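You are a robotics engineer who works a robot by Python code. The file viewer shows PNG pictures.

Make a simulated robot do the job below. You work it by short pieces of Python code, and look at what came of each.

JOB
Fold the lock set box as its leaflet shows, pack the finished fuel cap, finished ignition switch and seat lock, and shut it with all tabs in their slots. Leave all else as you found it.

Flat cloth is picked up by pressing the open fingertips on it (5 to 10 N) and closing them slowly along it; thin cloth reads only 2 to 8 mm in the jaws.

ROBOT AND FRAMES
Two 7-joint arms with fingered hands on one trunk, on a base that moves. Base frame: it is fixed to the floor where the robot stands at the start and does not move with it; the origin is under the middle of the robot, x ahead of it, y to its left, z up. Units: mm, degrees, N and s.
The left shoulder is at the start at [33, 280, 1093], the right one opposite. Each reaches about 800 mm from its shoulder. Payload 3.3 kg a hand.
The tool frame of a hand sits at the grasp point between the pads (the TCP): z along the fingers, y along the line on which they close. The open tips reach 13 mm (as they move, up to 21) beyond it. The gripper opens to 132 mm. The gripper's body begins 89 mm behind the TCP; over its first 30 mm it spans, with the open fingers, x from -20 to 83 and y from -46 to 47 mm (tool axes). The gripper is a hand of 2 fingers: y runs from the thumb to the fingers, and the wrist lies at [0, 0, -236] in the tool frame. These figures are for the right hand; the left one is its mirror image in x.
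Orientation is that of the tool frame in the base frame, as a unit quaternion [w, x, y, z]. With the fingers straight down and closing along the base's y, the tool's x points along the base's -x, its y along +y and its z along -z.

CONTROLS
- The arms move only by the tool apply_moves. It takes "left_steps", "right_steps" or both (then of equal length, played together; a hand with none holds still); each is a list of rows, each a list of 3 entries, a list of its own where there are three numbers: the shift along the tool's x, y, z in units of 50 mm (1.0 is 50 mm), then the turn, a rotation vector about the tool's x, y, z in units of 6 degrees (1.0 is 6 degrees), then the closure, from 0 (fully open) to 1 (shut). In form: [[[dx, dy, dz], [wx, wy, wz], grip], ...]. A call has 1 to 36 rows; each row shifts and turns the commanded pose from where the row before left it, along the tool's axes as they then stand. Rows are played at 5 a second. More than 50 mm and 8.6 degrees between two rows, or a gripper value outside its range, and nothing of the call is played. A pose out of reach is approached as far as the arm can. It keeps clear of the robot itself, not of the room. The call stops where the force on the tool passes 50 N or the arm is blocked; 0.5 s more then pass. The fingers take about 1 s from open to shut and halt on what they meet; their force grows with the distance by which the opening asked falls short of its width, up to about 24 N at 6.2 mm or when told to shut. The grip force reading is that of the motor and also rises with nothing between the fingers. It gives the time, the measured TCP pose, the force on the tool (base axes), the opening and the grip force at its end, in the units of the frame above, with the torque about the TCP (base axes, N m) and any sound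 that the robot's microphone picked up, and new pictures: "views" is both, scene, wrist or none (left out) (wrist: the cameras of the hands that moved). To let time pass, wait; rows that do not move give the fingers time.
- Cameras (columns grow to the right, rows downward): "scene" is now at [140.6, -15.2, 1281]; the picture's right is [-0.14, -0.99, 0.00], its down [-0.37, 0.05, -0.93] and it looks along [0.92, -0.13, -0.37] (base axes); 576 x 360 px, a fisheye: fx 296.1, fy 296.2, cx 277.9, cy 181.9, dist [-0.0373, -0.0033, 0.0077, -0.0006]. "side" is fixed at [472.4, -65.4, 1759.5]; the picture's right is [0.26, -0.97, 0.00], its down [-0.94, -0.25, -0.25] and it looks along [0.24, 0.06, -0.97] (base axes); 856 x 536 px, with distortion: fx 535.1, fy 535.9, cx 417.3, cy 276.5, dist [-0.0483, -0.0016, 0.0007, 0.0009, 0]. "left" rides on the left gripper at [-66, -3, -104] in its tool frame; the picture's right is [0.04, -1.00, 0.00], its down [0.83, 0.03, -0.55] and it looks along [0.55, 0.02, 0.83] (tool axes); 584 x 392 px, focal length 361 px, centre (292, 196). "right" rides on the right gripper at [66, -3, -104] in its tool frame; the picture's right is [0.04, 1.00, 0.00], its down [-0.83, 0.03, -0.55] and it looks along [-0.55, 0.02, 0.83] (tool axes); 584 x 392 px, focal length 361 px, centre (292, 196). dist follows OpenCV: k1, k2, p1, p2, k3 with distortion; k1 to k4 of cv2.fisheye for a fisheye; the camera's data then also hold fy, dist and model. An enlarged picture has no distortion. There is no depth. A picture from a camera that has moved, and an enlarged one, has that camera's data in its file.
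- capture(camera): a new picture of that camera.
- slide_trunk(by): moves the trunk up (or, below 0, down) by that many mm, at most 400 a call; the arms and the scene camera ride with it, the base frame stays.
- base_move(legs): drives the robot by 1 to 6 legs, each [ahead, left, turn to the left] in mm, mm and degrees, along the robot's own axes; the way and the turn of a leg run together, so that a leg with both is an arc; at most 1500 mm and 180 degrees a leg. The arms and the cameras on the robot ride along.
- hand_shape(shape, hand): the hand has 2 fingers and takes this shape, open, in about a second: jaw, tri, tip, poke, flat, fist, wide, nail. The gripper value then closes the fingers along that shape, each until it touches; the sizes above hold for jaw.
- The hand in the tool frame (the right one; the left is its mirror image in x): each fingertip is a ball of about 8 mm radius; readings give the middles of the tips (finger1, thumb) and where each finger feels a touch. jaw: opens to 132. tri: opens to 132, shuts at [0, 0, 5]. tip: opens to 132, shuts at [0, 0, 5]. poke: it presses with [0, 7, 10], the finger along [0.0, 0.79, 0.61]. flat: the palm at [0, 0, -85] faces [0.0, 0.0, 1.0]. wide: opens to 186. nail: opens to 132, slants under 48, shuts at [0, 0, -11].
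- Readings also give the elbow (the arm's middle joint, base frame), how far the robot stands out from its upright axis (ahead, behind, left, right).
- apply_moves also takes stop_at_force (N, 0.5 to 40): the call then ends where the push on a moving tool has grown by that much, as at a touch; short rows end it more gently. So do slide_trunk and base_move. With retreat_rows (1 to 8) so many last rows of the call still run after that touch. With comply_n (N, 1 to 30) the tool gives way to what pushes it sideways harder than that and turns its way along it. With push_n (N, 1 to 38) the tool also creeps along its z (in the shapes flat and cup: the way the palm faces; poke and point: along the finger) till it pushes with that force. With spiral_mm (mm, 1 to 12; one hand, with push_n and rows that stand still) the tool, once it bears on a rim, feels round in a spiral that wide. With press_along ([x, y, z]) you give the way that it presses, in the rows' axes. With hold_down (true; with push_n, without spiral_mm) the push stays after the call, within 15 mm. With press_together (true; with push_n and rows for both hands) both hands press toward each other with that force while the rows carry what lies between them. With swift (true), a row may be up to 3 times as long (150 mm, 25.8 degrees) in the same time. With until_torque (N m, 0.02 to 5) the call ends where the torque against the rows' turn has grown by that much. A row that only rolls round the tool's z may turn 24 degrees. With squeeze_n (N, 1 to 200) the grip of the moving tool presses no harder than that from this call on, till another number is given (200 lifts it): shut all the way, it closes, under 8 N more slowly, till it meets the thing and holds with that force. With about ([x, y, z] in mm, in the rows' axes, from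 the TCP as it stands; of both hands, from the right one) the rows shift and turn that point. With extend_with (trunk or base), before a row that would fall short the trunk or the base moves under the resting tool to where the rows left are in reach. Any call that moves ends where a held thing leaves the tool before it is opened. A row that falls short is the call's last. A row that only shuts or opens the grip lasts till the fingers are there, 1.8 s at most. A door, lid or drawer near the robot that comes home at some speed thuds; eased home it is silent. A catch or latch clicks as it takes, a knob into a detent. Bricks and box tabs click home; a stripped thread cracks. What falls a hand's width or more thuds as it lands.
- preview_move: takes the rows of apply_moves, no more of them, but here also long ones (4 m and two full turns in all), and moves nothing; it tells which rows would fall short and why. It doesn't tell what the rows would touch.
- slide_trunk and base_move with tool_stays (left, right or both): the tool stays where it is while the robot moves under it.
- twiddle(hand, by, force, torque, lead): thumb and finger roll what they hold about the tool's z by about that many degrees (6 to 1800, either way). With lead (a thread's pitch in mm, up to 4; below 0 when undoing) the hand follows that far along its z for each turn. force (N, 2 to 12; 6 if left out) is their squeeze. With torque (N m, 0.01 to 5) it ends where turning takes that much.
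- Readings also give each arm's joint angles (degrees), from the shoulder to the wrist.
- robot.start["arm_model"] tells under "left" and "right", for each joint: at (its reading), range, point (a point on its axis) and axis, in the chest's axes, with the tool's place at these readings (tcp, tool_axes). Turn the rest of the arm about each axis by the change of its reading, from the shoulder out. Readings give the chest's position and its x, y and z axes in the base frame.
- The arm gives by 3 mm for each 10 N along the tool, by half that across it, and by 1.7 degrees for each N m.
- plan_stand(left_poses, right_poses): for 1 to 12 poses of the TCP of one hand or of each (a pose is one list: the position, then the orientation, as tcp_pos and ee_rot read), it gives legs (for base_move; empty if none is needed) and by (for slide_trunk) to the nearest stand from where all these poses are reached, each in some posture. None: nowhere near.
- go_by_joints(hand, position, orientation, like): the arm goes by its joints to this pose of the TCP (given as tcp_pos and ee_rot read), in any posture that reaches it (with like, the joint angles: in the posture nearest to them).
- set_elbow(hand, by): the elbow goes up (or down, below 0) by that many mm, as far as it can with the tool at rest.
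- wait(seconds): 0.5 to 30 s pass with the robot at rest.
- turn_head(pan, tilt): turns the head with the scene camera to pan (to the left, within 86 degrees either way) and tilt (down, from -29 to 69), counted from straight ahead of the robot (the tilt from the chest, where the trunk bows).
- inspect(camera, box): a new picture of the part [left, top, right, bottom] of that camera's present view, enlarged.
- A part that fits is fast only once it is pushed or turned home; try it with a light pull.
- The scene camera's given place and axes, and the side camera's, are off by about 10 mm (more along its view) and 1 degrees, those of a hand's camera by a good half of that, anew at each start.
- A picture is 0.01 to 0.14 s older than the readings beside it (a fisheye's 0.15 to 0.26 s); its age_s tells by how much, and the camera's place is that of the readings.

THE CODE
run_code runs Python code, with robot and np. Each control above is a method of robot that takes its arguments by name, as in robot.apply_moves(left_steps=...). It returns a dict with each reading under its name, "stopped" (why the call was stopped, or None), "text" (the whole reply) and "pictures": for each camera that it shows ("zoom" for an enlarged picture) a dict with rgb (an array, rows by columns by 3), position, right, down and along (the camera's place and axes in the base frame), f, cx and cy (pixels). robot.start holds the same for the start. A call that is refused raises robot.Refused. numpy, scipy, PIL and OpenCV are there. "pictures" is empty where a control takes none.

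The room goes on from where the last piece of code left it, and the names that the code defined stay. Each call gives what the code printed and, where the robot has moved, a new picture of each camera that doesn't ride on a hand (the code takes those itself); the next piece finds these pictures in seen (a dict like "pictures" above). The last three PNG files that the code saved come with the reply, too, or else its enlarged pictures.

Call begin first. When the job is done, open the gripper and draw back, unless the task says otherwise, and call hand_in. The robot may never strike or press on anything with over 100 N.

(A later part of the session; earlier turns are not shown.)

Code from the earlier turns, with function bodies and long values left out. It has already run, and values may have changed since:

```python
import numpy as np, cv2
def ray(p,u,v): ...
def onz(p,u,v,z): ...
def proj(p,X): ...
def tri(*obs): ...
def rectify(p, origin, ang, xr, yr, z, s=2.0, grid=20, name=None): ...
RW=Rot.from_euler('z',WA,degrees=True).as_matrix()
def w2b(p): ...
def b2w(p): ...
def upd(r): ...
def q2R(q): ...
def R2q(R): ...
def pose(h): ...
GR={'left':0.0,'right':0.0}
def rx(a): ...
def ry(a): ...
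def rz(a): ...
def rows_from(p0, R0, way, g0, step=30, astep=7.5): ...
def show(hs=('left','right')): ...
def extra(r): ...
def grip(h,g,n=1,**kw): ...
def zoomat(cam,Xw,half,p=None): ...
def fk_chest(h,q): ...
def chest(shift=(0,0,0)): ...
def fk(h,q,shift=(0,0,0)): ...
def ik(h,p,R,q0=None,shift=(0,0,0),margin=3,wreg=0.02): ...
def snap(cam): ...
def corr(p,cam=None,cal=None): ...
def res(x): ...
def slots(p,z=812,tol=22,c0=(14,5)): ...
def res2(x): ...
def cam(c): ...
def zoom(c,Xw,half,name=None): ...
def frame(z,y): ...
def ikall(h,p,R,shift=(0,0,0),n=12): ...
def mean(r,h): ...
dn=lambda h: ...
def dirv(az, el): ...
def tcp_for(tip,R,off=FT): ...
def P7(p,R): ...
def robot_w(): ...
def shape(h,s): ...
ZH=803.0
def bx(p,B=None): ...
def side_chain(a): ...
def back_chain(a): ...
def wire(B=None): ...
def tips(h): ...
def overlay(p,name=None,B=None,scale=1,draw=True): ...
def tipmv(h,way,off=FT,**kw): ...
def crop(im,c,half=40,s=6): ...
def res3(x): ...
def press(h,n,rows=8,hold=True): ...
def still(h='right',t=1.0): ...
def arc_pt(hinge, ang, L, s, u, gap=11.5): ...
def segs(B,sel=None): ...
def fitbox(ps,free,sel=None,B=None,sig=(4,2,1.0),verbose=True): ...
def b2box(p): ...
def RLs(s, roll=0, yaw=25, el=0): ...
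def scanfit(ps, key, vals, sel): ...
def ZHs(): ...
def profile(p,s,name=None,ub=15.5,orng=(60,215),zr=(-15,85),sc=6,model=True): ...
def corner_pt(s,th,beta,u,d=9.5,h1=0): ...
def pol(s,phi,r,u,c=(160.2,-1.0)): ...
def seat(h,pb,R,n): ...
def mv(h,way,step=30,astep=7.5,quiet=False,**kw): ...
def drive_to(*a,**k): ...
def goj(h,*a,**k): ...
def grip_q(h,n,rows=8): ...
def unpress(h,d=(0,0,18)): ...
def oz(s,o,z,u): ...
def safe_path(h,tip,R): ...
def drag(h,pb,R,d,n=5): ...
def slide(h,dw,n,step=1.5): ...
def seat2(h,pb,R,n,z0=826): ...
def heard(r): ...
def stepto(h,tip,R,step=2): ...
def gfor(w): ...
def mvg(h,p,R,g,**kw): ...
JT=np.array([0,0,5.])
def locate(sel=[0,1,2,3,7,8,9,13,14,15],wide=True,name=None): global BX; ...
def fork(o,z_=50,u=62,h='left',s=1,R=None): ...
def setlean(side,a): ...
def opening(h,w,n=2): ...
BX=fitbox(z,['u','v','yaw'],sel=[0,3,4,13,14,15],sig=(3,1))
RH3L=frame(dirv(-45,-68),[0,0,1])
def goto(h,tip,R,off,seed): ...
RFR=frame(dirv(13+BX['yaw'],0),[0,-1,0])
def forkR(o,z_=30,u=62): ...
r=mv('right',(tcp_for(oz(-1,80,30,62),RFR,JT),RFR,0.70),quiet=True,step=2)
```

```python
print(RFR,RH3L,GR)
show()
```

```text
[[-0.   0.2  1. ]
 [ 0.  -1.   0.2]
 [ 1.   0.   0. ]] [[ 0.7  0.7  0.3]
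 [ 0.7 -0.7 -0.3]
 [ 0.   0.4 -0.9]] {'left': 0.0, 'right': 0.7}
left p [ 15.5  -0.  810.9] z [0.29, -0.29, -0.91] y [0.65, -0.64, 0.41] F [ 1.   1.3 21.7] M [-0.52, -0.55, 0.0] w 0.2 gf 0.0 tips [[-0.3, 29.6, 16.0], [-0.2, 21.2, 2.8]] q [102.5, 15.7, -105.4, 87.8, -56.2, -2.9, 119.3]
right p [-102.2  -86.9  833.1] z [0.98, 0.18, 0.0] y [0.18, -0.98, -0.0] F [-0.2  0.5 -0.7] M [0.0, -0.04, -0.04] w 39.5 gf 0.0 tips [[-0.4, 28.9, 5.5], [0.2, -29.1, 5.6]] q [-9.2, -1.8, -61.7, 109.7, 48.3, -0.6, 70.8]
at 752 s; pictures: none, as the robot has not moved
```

```python
p=cam('right');overlay(p,'a.png',scale=2,draw=False)
profile(p,-1,'b.png',orng=(40,130),sc=8)
z=zoom('side',[70,10,800],150,'c.png')
```

```text
at 752 s; pictures: a.png, b.png, c.png
```

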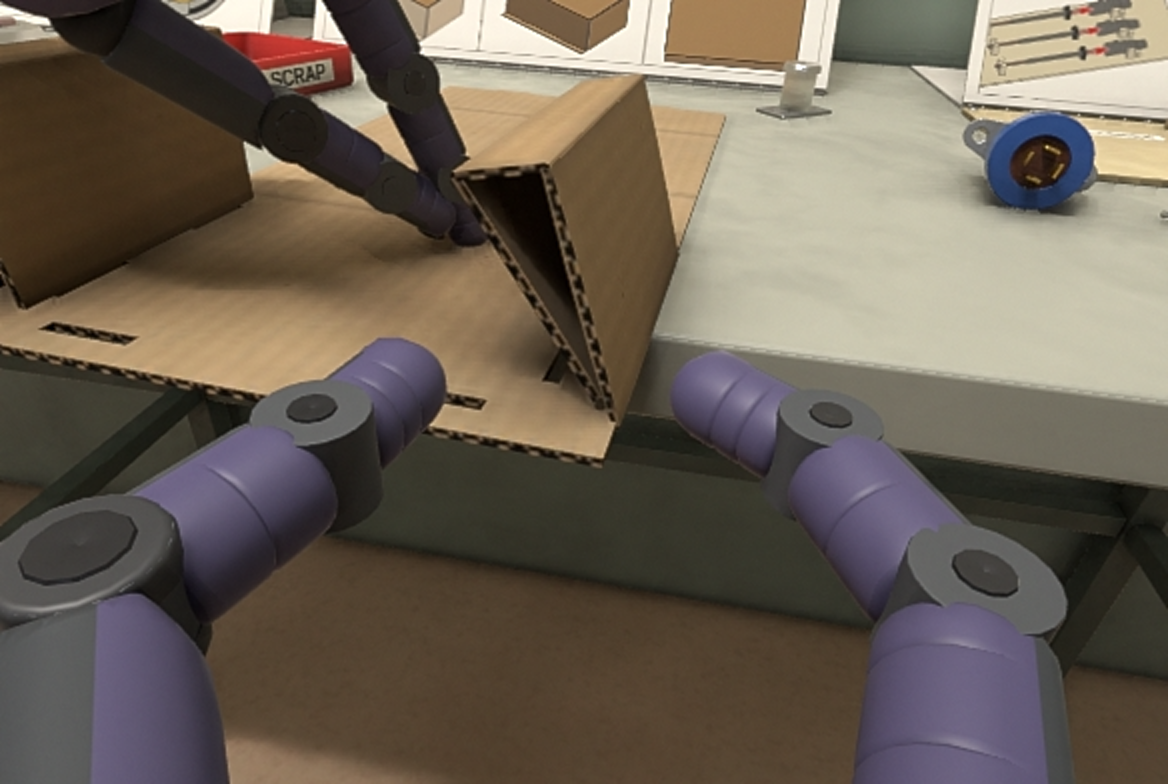

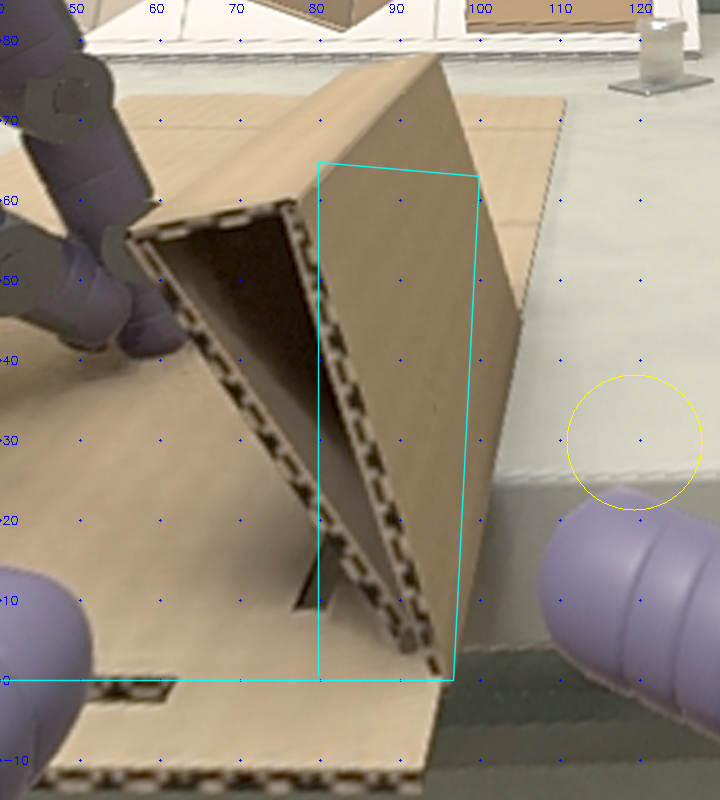

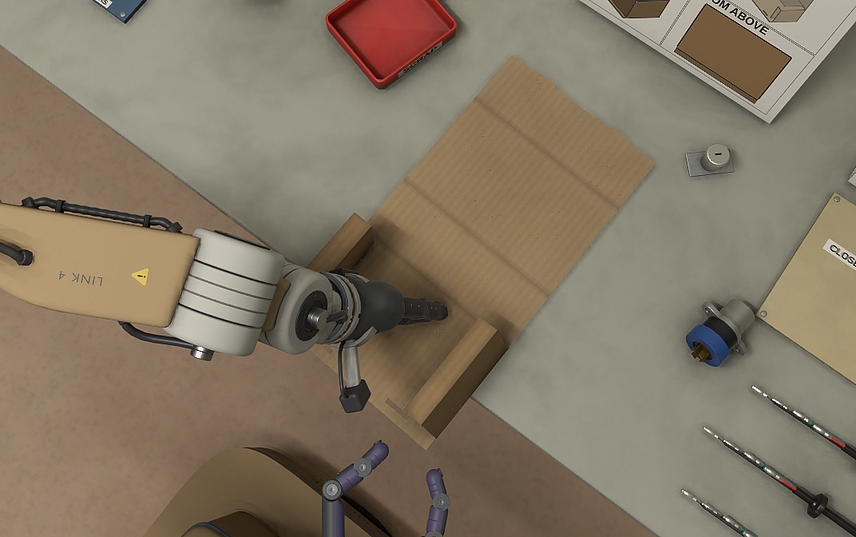

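```python
tipmv('right',[(oz(-1,72,52,-20),RFR),(oz(-1,72,52,40),RFR)],off=JT,quiet=True,step=10,stop_at_force=4)
for o in (76,80,84,88):
    forkR(o,53+(o-76)*0.4,40)
p=cam('right');overlay(p,'a.png',scale=2,draw=False)
```

```text
76 [array([  48. , -105. ,   51.8]), array([ 33.6, -49.4,  52. ])] [ 0.2 -0.2 -0.1] [] []
80 [array([  47.2, -106.5,   53.2]), array([ 32.7, -50.2,  54.1])] [ 0.8  1.  -0. ] [] []
84 [array([  47.1, -111.5,   56.9]), array([ 32.7, -56.2,  57.7])] [ 0.   0.7 -0.2] [] []
88 [array([  49. , -115.9,   57.3]), array([ 33.9, -60.2,  57.8])] [0.3 1.  1. ] [] []
at 763 s; pictures: scene, side, a.png
```

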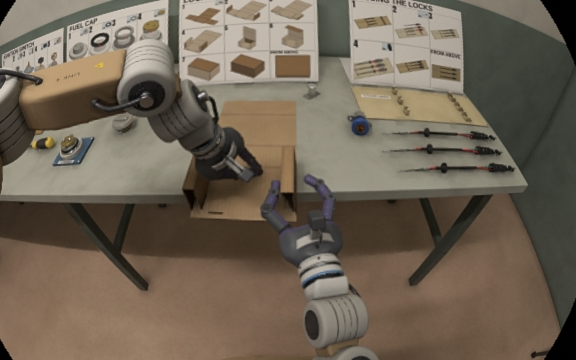

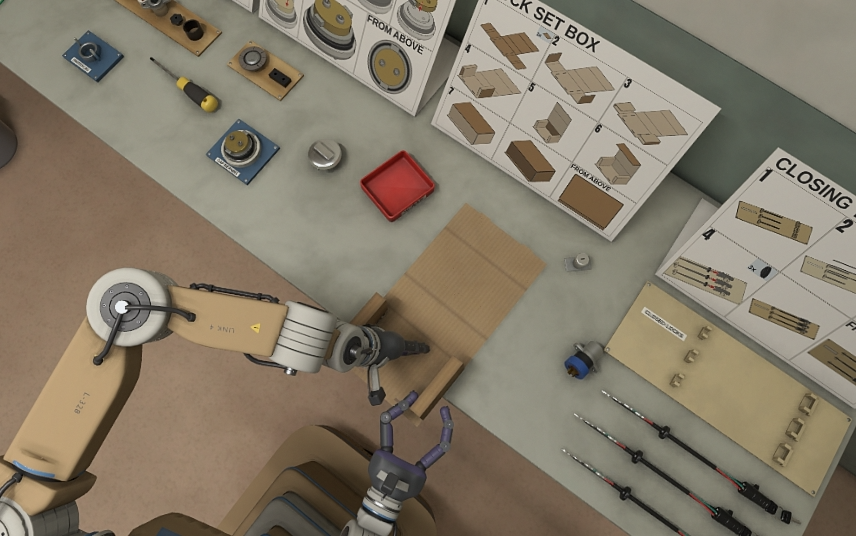

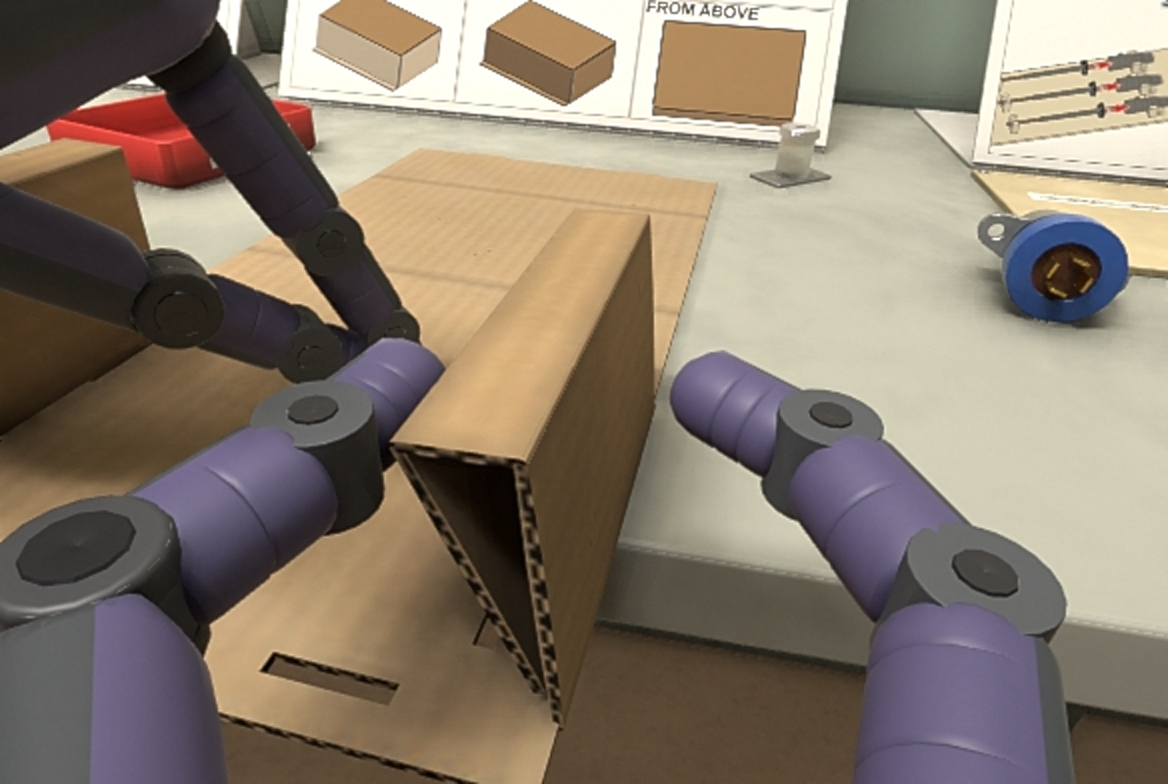

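```python
for o in (92,96,100,104,108):
    forkR(o,60,40)
p=cam('right');overlay(p,'a.png',scale=2,draw=False)
profile(p,-1,'b.png',orng=(40,130),sc=8)
```

```text
92 [array([  48.8, -120.8,   59.5]), array([ 34. , -65.1,  60.3])] [-0.4  1.2  0.5] [] []
96 [array([  48.4, -121.5,   60.9]), array([ 34.2, -66.4,  60.7])] [0.  1.1 0.1] [] []
100 [array([  46.9, -128.4,   59.5]), array([ 33.1, -73.1,  59.2])] [0.  0.9 0.5] [] []
104 [array([  47.6, -132.6,   60.1]), array([ 33.7, -77.3,  59.7])] [-0.4  1.5  0.5] [] []
108 [array([  47.4, -134.3,   59.2]), array([ 32.7, -77.9,  59.3])] [0.2 1.6 0.6] [] []
at 770 s; pictures: scene, side, a.png, b.png
```

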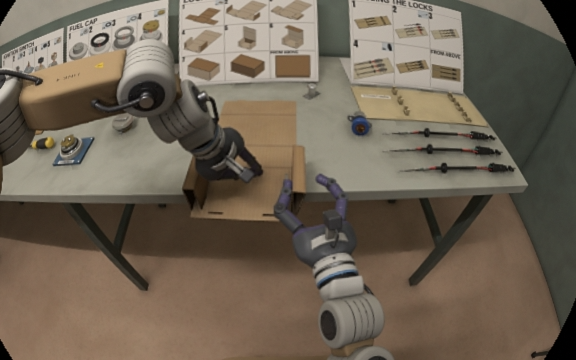

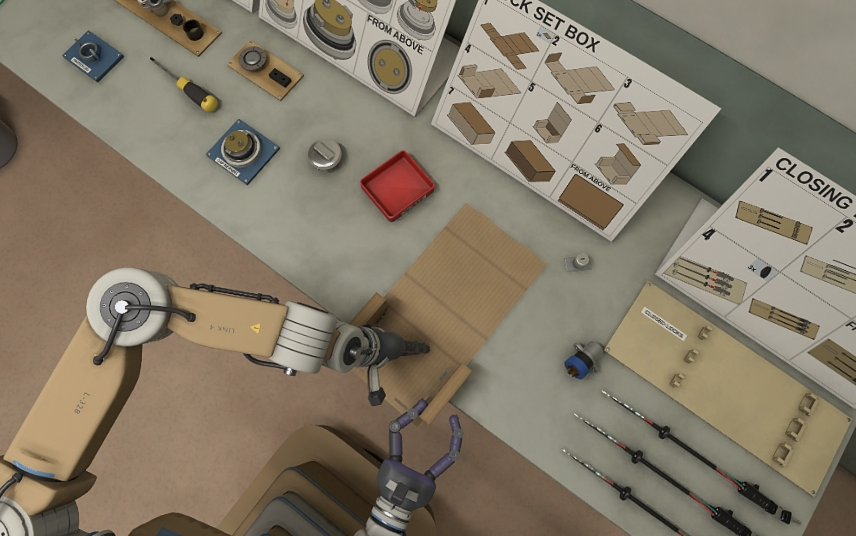

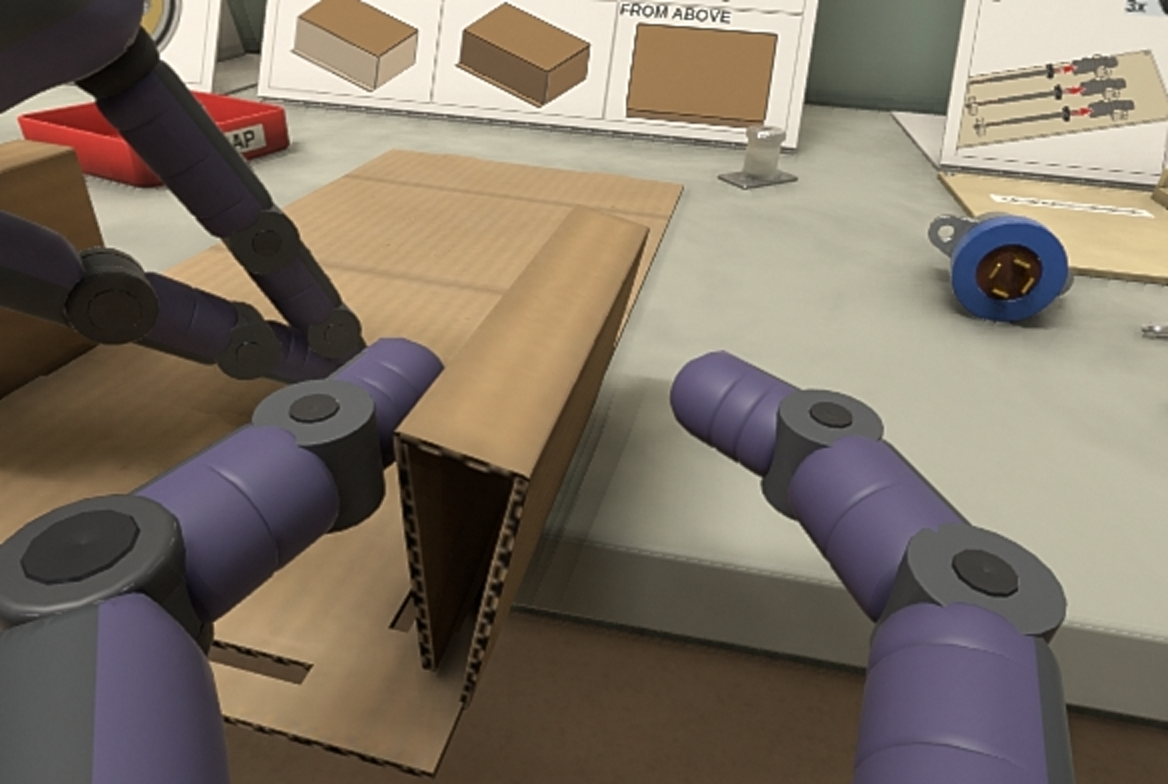

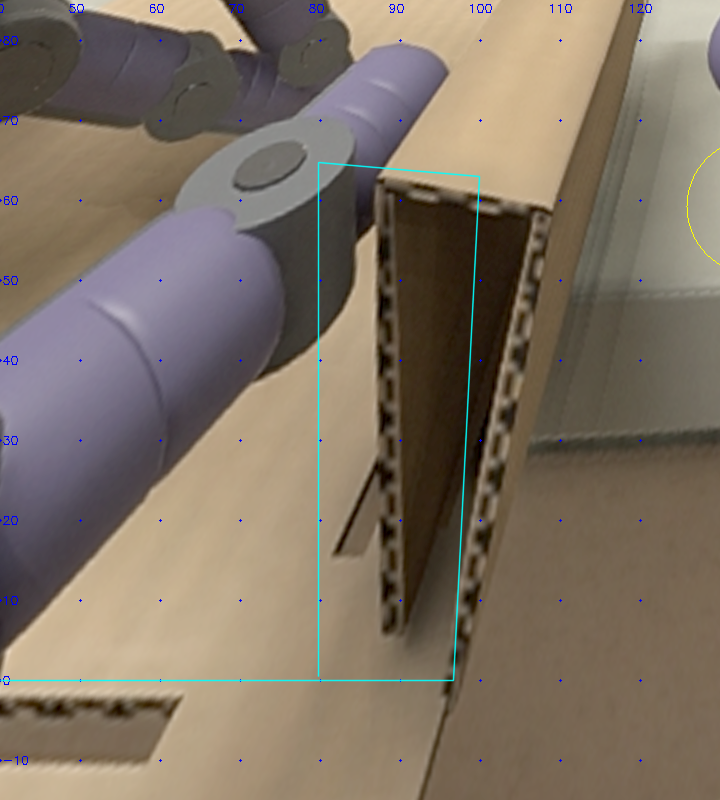

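```python
pp,RR=pose('right')
def on_tool_x(p,u,v,x):
    o,d=ray(p,u,v)
    return o,d
o,d=ray(p,155,205);print(o,d,p['position'],w2b(pp))
```

```text
[391.7 -71.9 932.1] [ 0.8  0.2 -0.5] [391.7 -71.9 932.1] [495.4 -90.8 862.5]
at 770 s; pictures: none, as the robot has not moved
```

```python
def on_tool_x(p,h,u,v,x):
    pp,RR=pose(h);o,d=ray(p,u,v);o=RR.T@(b2w(o)-pp);d=RR.T@(RW.T@d)
    return o+d*(x-o[0])/d[0]
for nm,(u,v),x in [('thumb joint',(313,408),10),('thumb tip',(410,370),0),('thumb joint2',(80,548),11),('fing joint',(830,413),10),('fing tip',(708,388),0),('fing j2',(985,572),11)]:
    print(nm,on_tool_x(p,'right',u/2,v/2,x))
for o in (102,96,90):
    forkR(o,60,40)
tipmv('right',[(oz(-1,90,60,-20),RFR),(oz(-1,90,40,-25),RFR)],off=JT,quiet=True,step=10)
still(t=2)
p=cam('right');overlay(p,'a.png',scale=2,draw=False)
profile(p,-1,'b.png',orng=(40,130),sc=8)
```

```text
thumb joint [ 10.  -34.6 -18.3]
thumb tip [  0.  -26.9   9.7]
thumb joint2 [ 11.  -50.3 -48. ]
fing joint [ 10.   42.1 -14.6]
fing tip [ 0.  28.2  7.4]
fing j2 [ 11.   49.8 -47.6]
102 [array([  47.7, -129.6,   60.7]), array([ 34.1, -74.7,  61.5])] [ 0.1  0.3 -0.2] [] []
96 [array([  47.2, -125.2,   58.5]), array([ 33.8, -70.2,  59.3])] [ 0.4 -0.3  0.1] [] []
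90 [array([  47.1, -115.7,   58.8]), array([ 33.4, -62.1,  59.1])] [ 0.  -0.6 -0.1] [] []
    left meanF [2.28, -0.0, 21.2] tip [ 38.2 -23.7 808. ] [[-0.1, 28.1, 13.1], None]
    right meanF [-0.12, -0.0, -0.04] tip [ -95.4 -110.9  843.4]
at 779 s; pictures: scene, side, a.png, b.png
```

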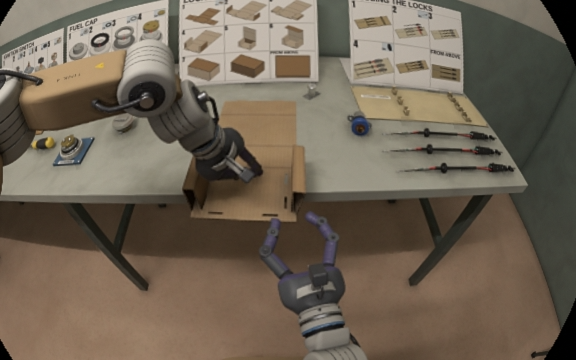

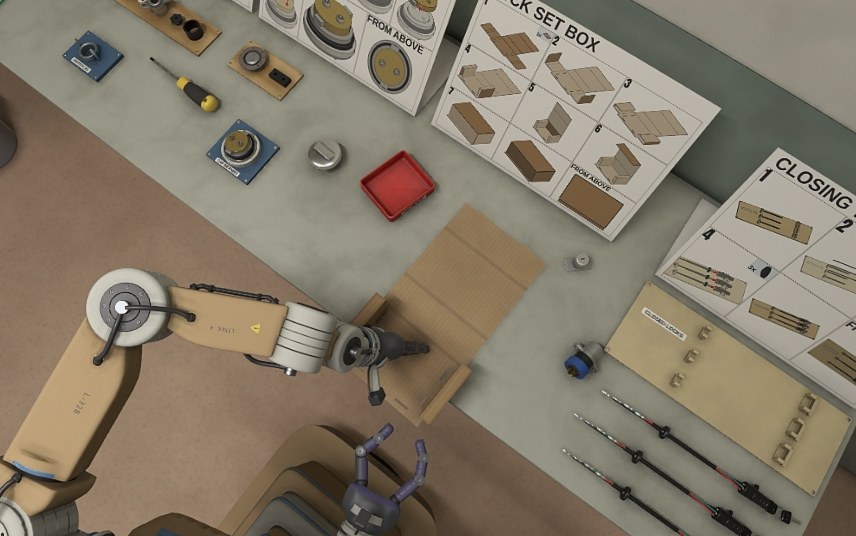

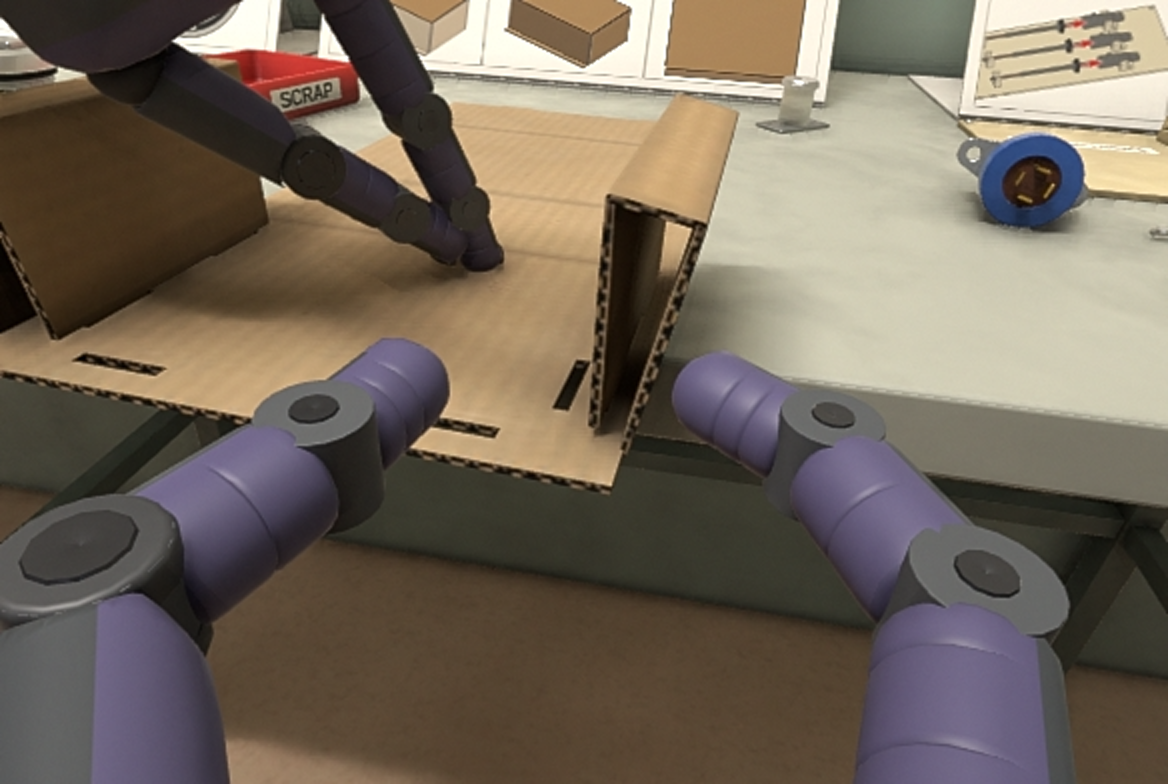

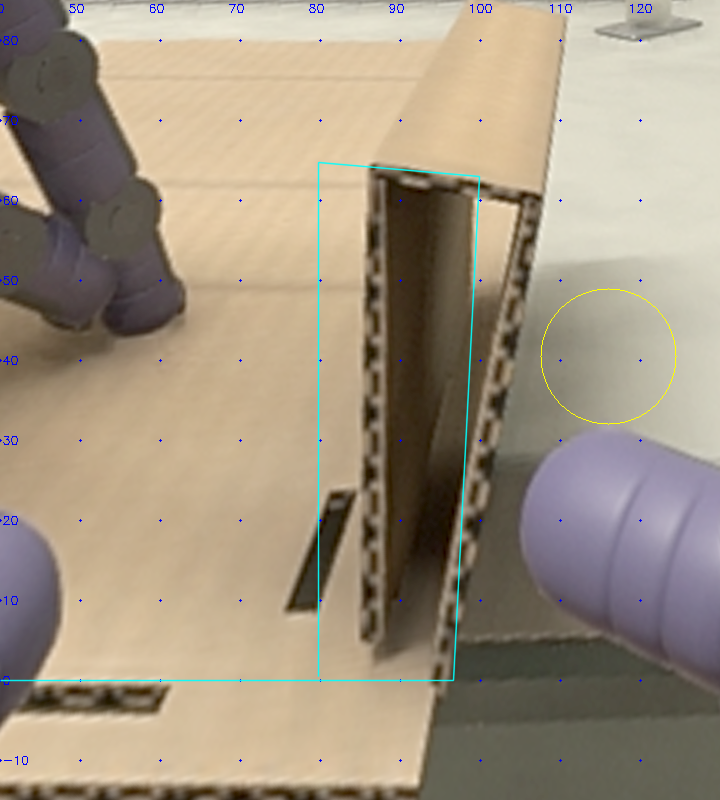

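```python
TH=np.array([0.2,-29.1,5.6])
RT=frame(dirv(23+BX['yaw'],0),dirv(23+BX['yaw']-90,0))
print(RT, safe_path('right',oz(-1,120,48,0),RT))
def thm(o,z_,u,step=2,**kw):
    r=tipmv('right',(oz(-1,o,z_,u),RT),off=TH,quiet=True,step=step,**kw)
    r2=upd(robot.wait(seconds=0.5));f=mean(r2,'right')
    print((o,z_,u),b2box(tips('right')[1])-[0,0,ZH],f,heard(r),heard(r2));return f
thm(96.5,47,-15,step=10)
thm(96.5,47,2,step=5)
p=cam('right');overlay(p,'a.png',scale=2,draw=False)
z=zoom('side',oz(-1,96,47,15),50,'b.png')
```

```text
[[-0.   0.3  0.9]
 [ 0.  -0.9  0.3]
 [ 1.   0.   0. ]] every row is in reach
(96.5, 47, -15) [-15.5 -99.3  46.9] [ 0.2  0.1 -0.1] [] []
(96.5, 47, 2) [  1.9 -96.8  46.9] [-0.  -0.2  0. ] [] []
at 783 s; pictures: scene, side, a.png, b.png
```

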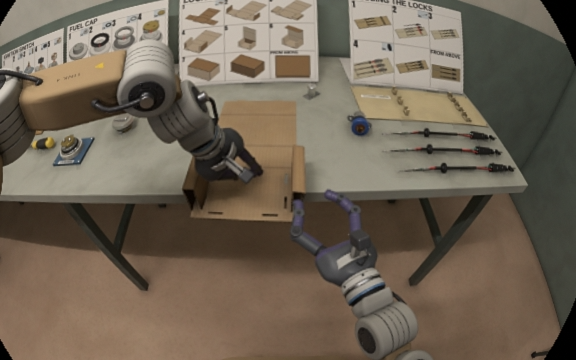

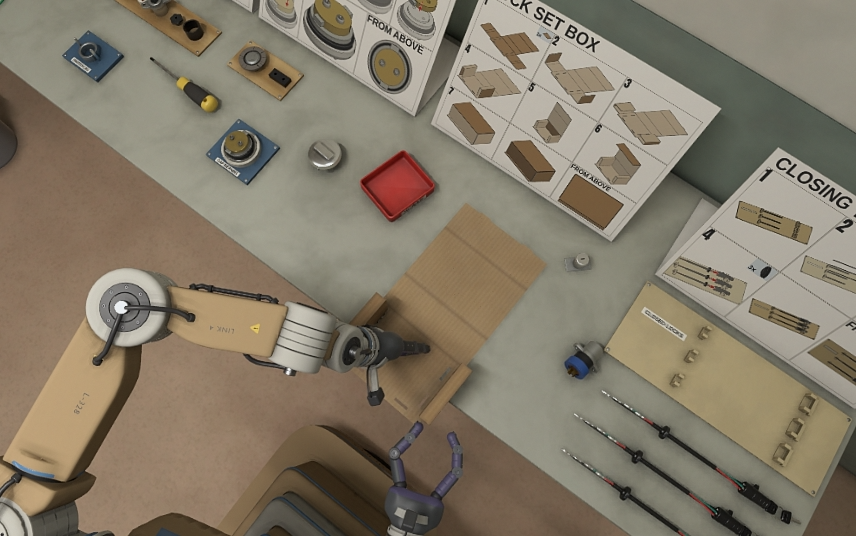

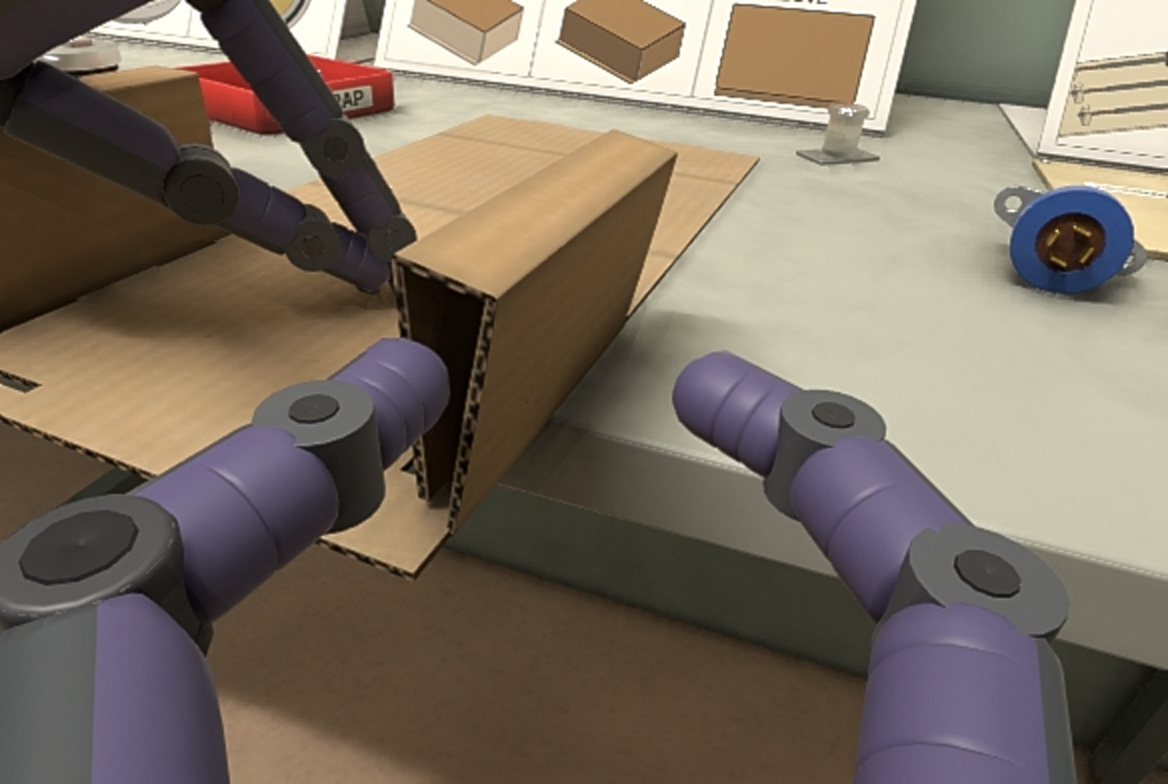

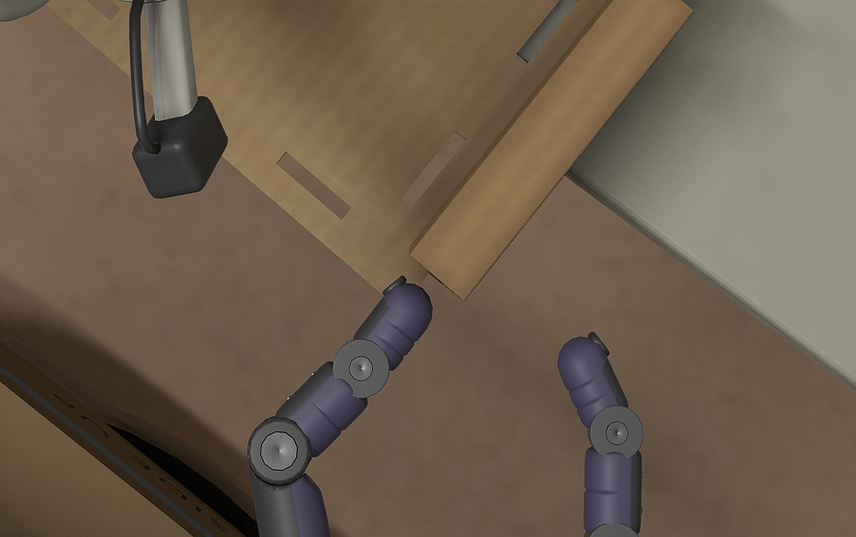

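```python
for u in (6,10,14,18,22):
    f=thm(98,47,u)
    if f[0]<-4: break
p=cam('right');overlay(p,'a.png',scale=2,draw=False)
z=zoom('side',oz(-1,96,47,15),50,'b.png')
```

```text
(98, 47, 6) [  6.3 -99.9  48.1] [ 0.1 -0.2  0.3] [] []
(98, 47, 10) [ 10.8 -98.9  47.7] [-0.2 -0.  -0.1] [] []
(98, 47, 14) [ 12.  -98.5  47.9] [-2.6  1.4  0.4] [] []
(98, 47, 18) [  17.5 -100.9   46.2] [-1.4  1.8  0.4] [] []
(98, 47, 22) [  21.  -100.6   47.1] [-0.5  0.9  0.3] [] []
at 790 s; pictures: scene, side, a.png, b.png
```

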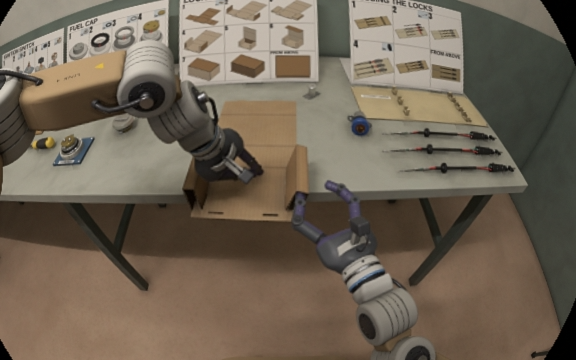

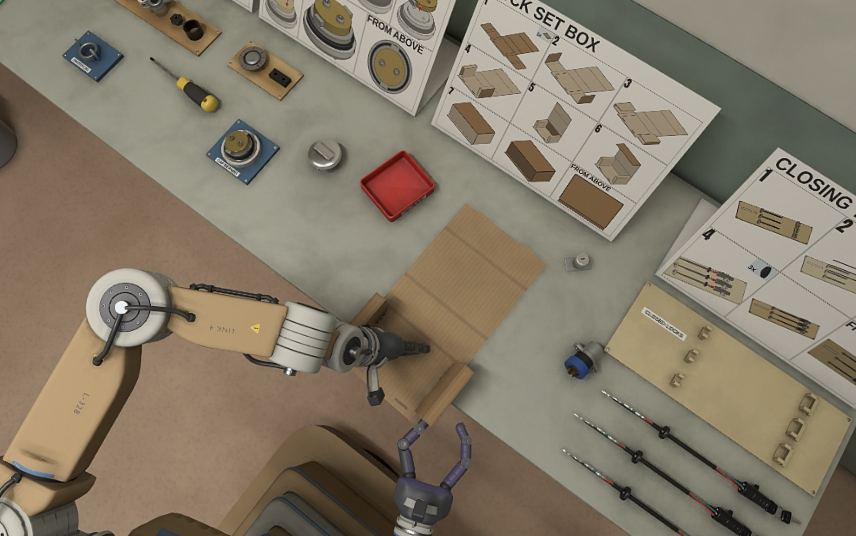

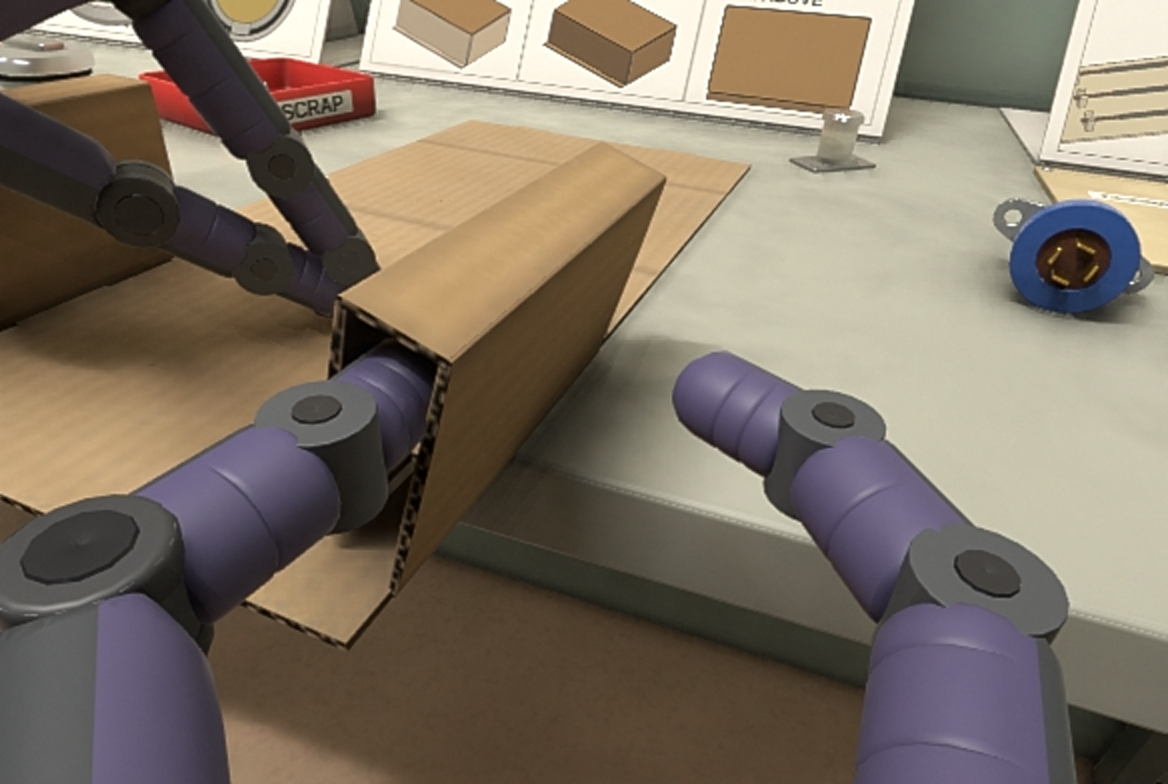

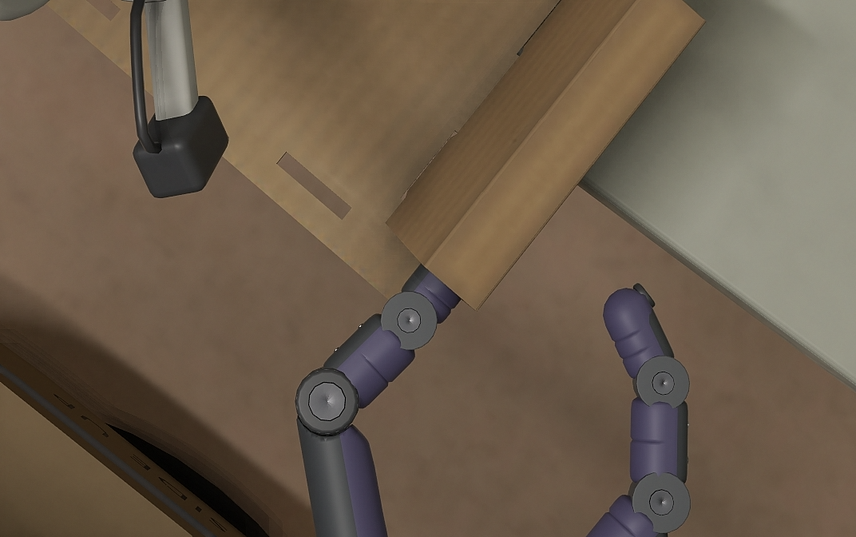

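```python
thm(97,40,22);thm(94,34,22)
z=zoom('side',oz(-1,86,27,50),50,'c.png')
thm(91,30,22)
p=cam('right');overlay(p,'a.png',scale=2,draw=False)
z=zoom('side',oz(-1,86,27,50),50,'b.png')
```

```text
(97, 40, 22) [ 21.  -98.1  40.3] [0.1 0.4 0.7] [] []
(94, 34, 22) [ 20.  -96.7  34.1] [-0.1  0.1 -0.1] [] []
(91, 30, 22) [ 22.7 -93.7  30.2] [0.2 0.  0.5] [] []
at 796 s; pictures: scene, side, c.png, a.png, b.png
```

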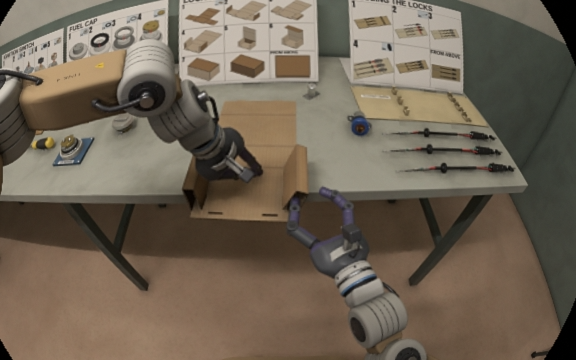

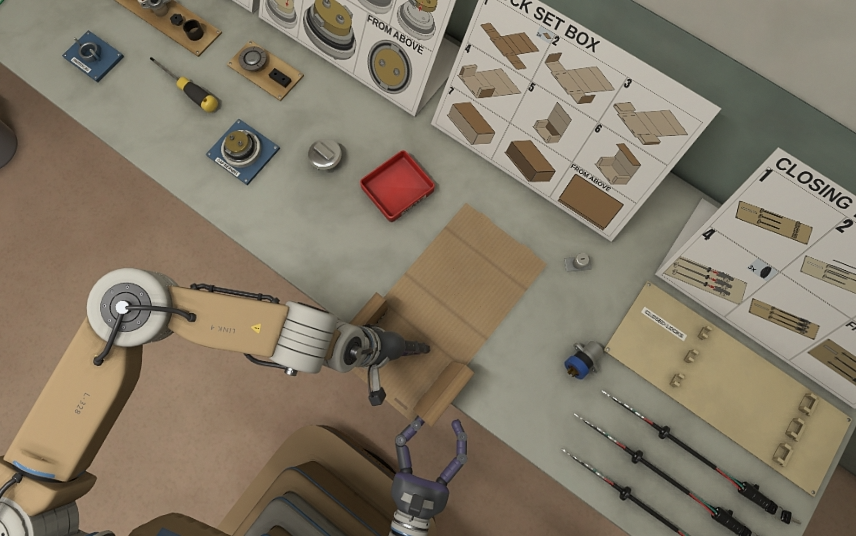

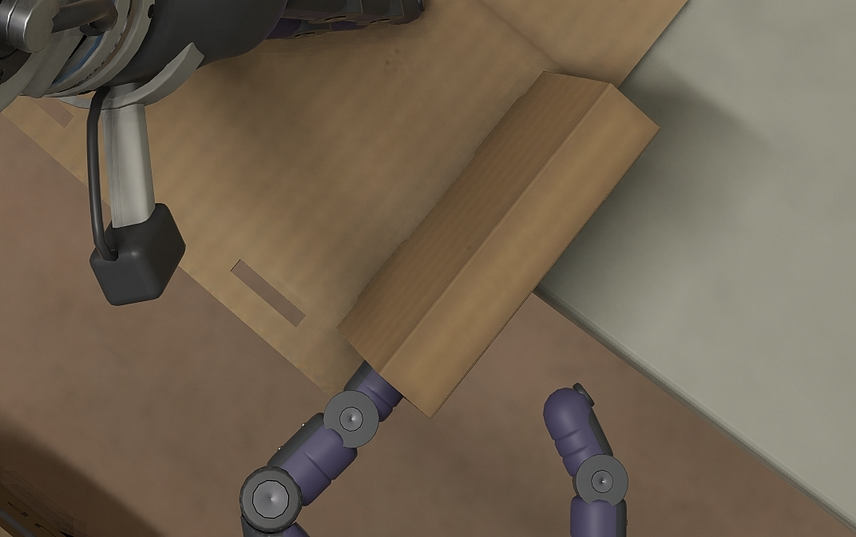

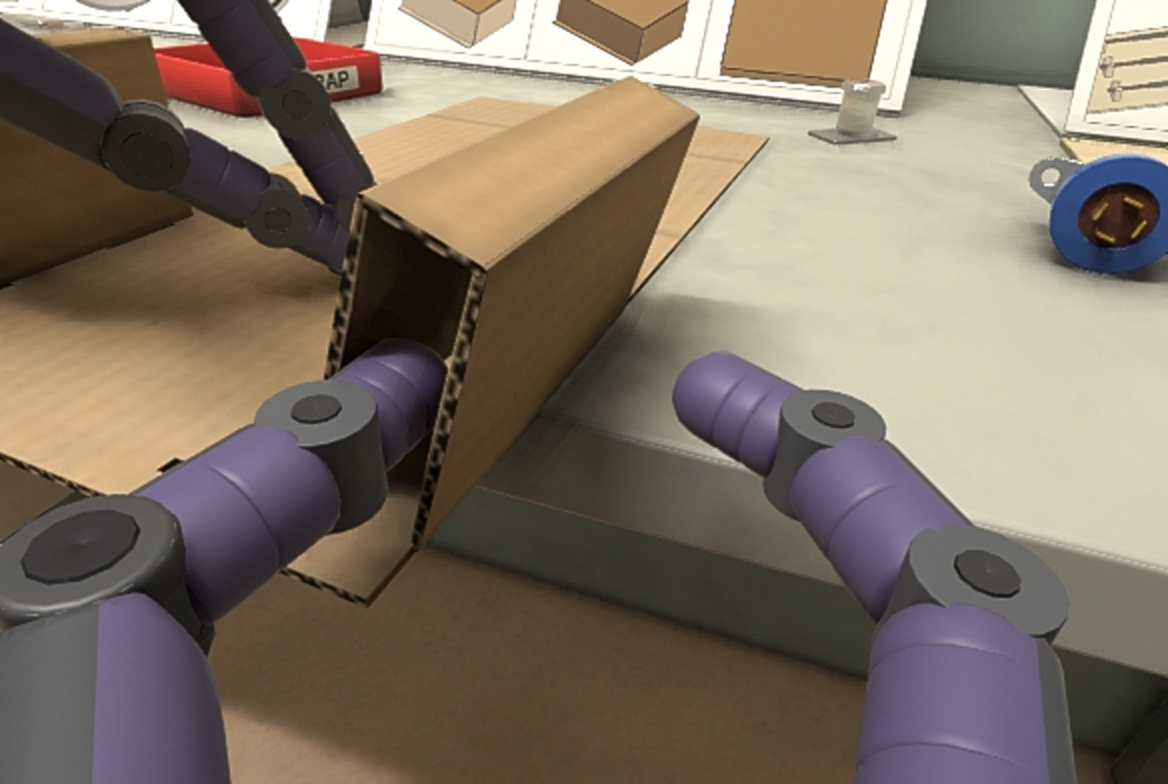

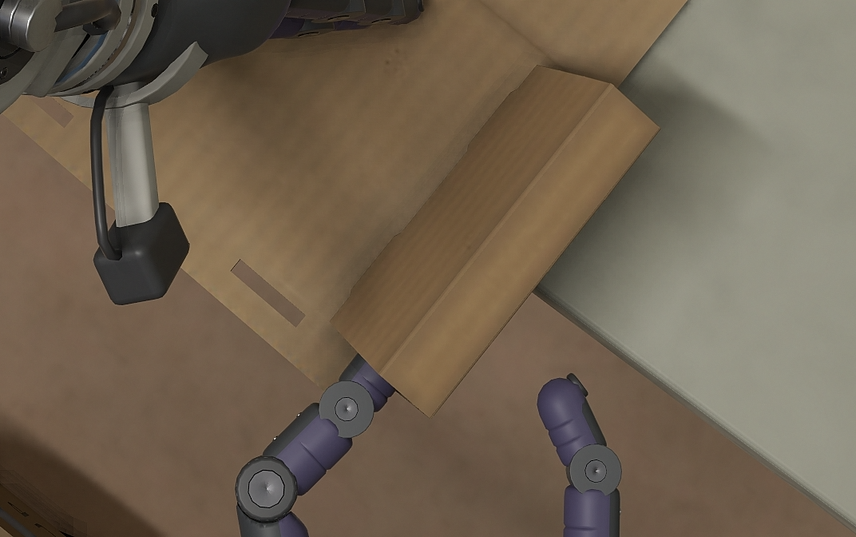

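```python
thm(88,27,22)
z=zoom('side',oz(-1,86,27,50),50,'c.png')
thm(92,30,20);thm(92,30,0,step=4)
tipmv('right',[(oz(-1,90,35,-25),RFR)],off=JT,quiet=True,step=10)
still(t=2)
p=cam('right');overlay(p,'a.png',scale=2,draw=False)
profile(p,-1,'b.png',orng=(40,130),sc=8)
```

```text
(88, 27, 22) [ 20.8 -89.   28. ] [-0.2 -0.3 -0.1] [] []
(92, 30, 20) [ 19.3 -92.5  28.2] [ 0.6 -0.1 -0.2] [] []
(92, 30, 0) [ -1.9 -92.4  29.1] [-0.3 -0.2 -0.2] [] []
    left meanF [1.57, -0.5, 20.66] tip [ 39.1 -24.4 807.5] [[0.4, 28.2, 12.3], None]
    right meanF [0.11, -0.21, 0.01] tip [ -95.4 -111.4  838.2]
at 804 s; pictures: scene, side, c.png, a.png, b.png
```

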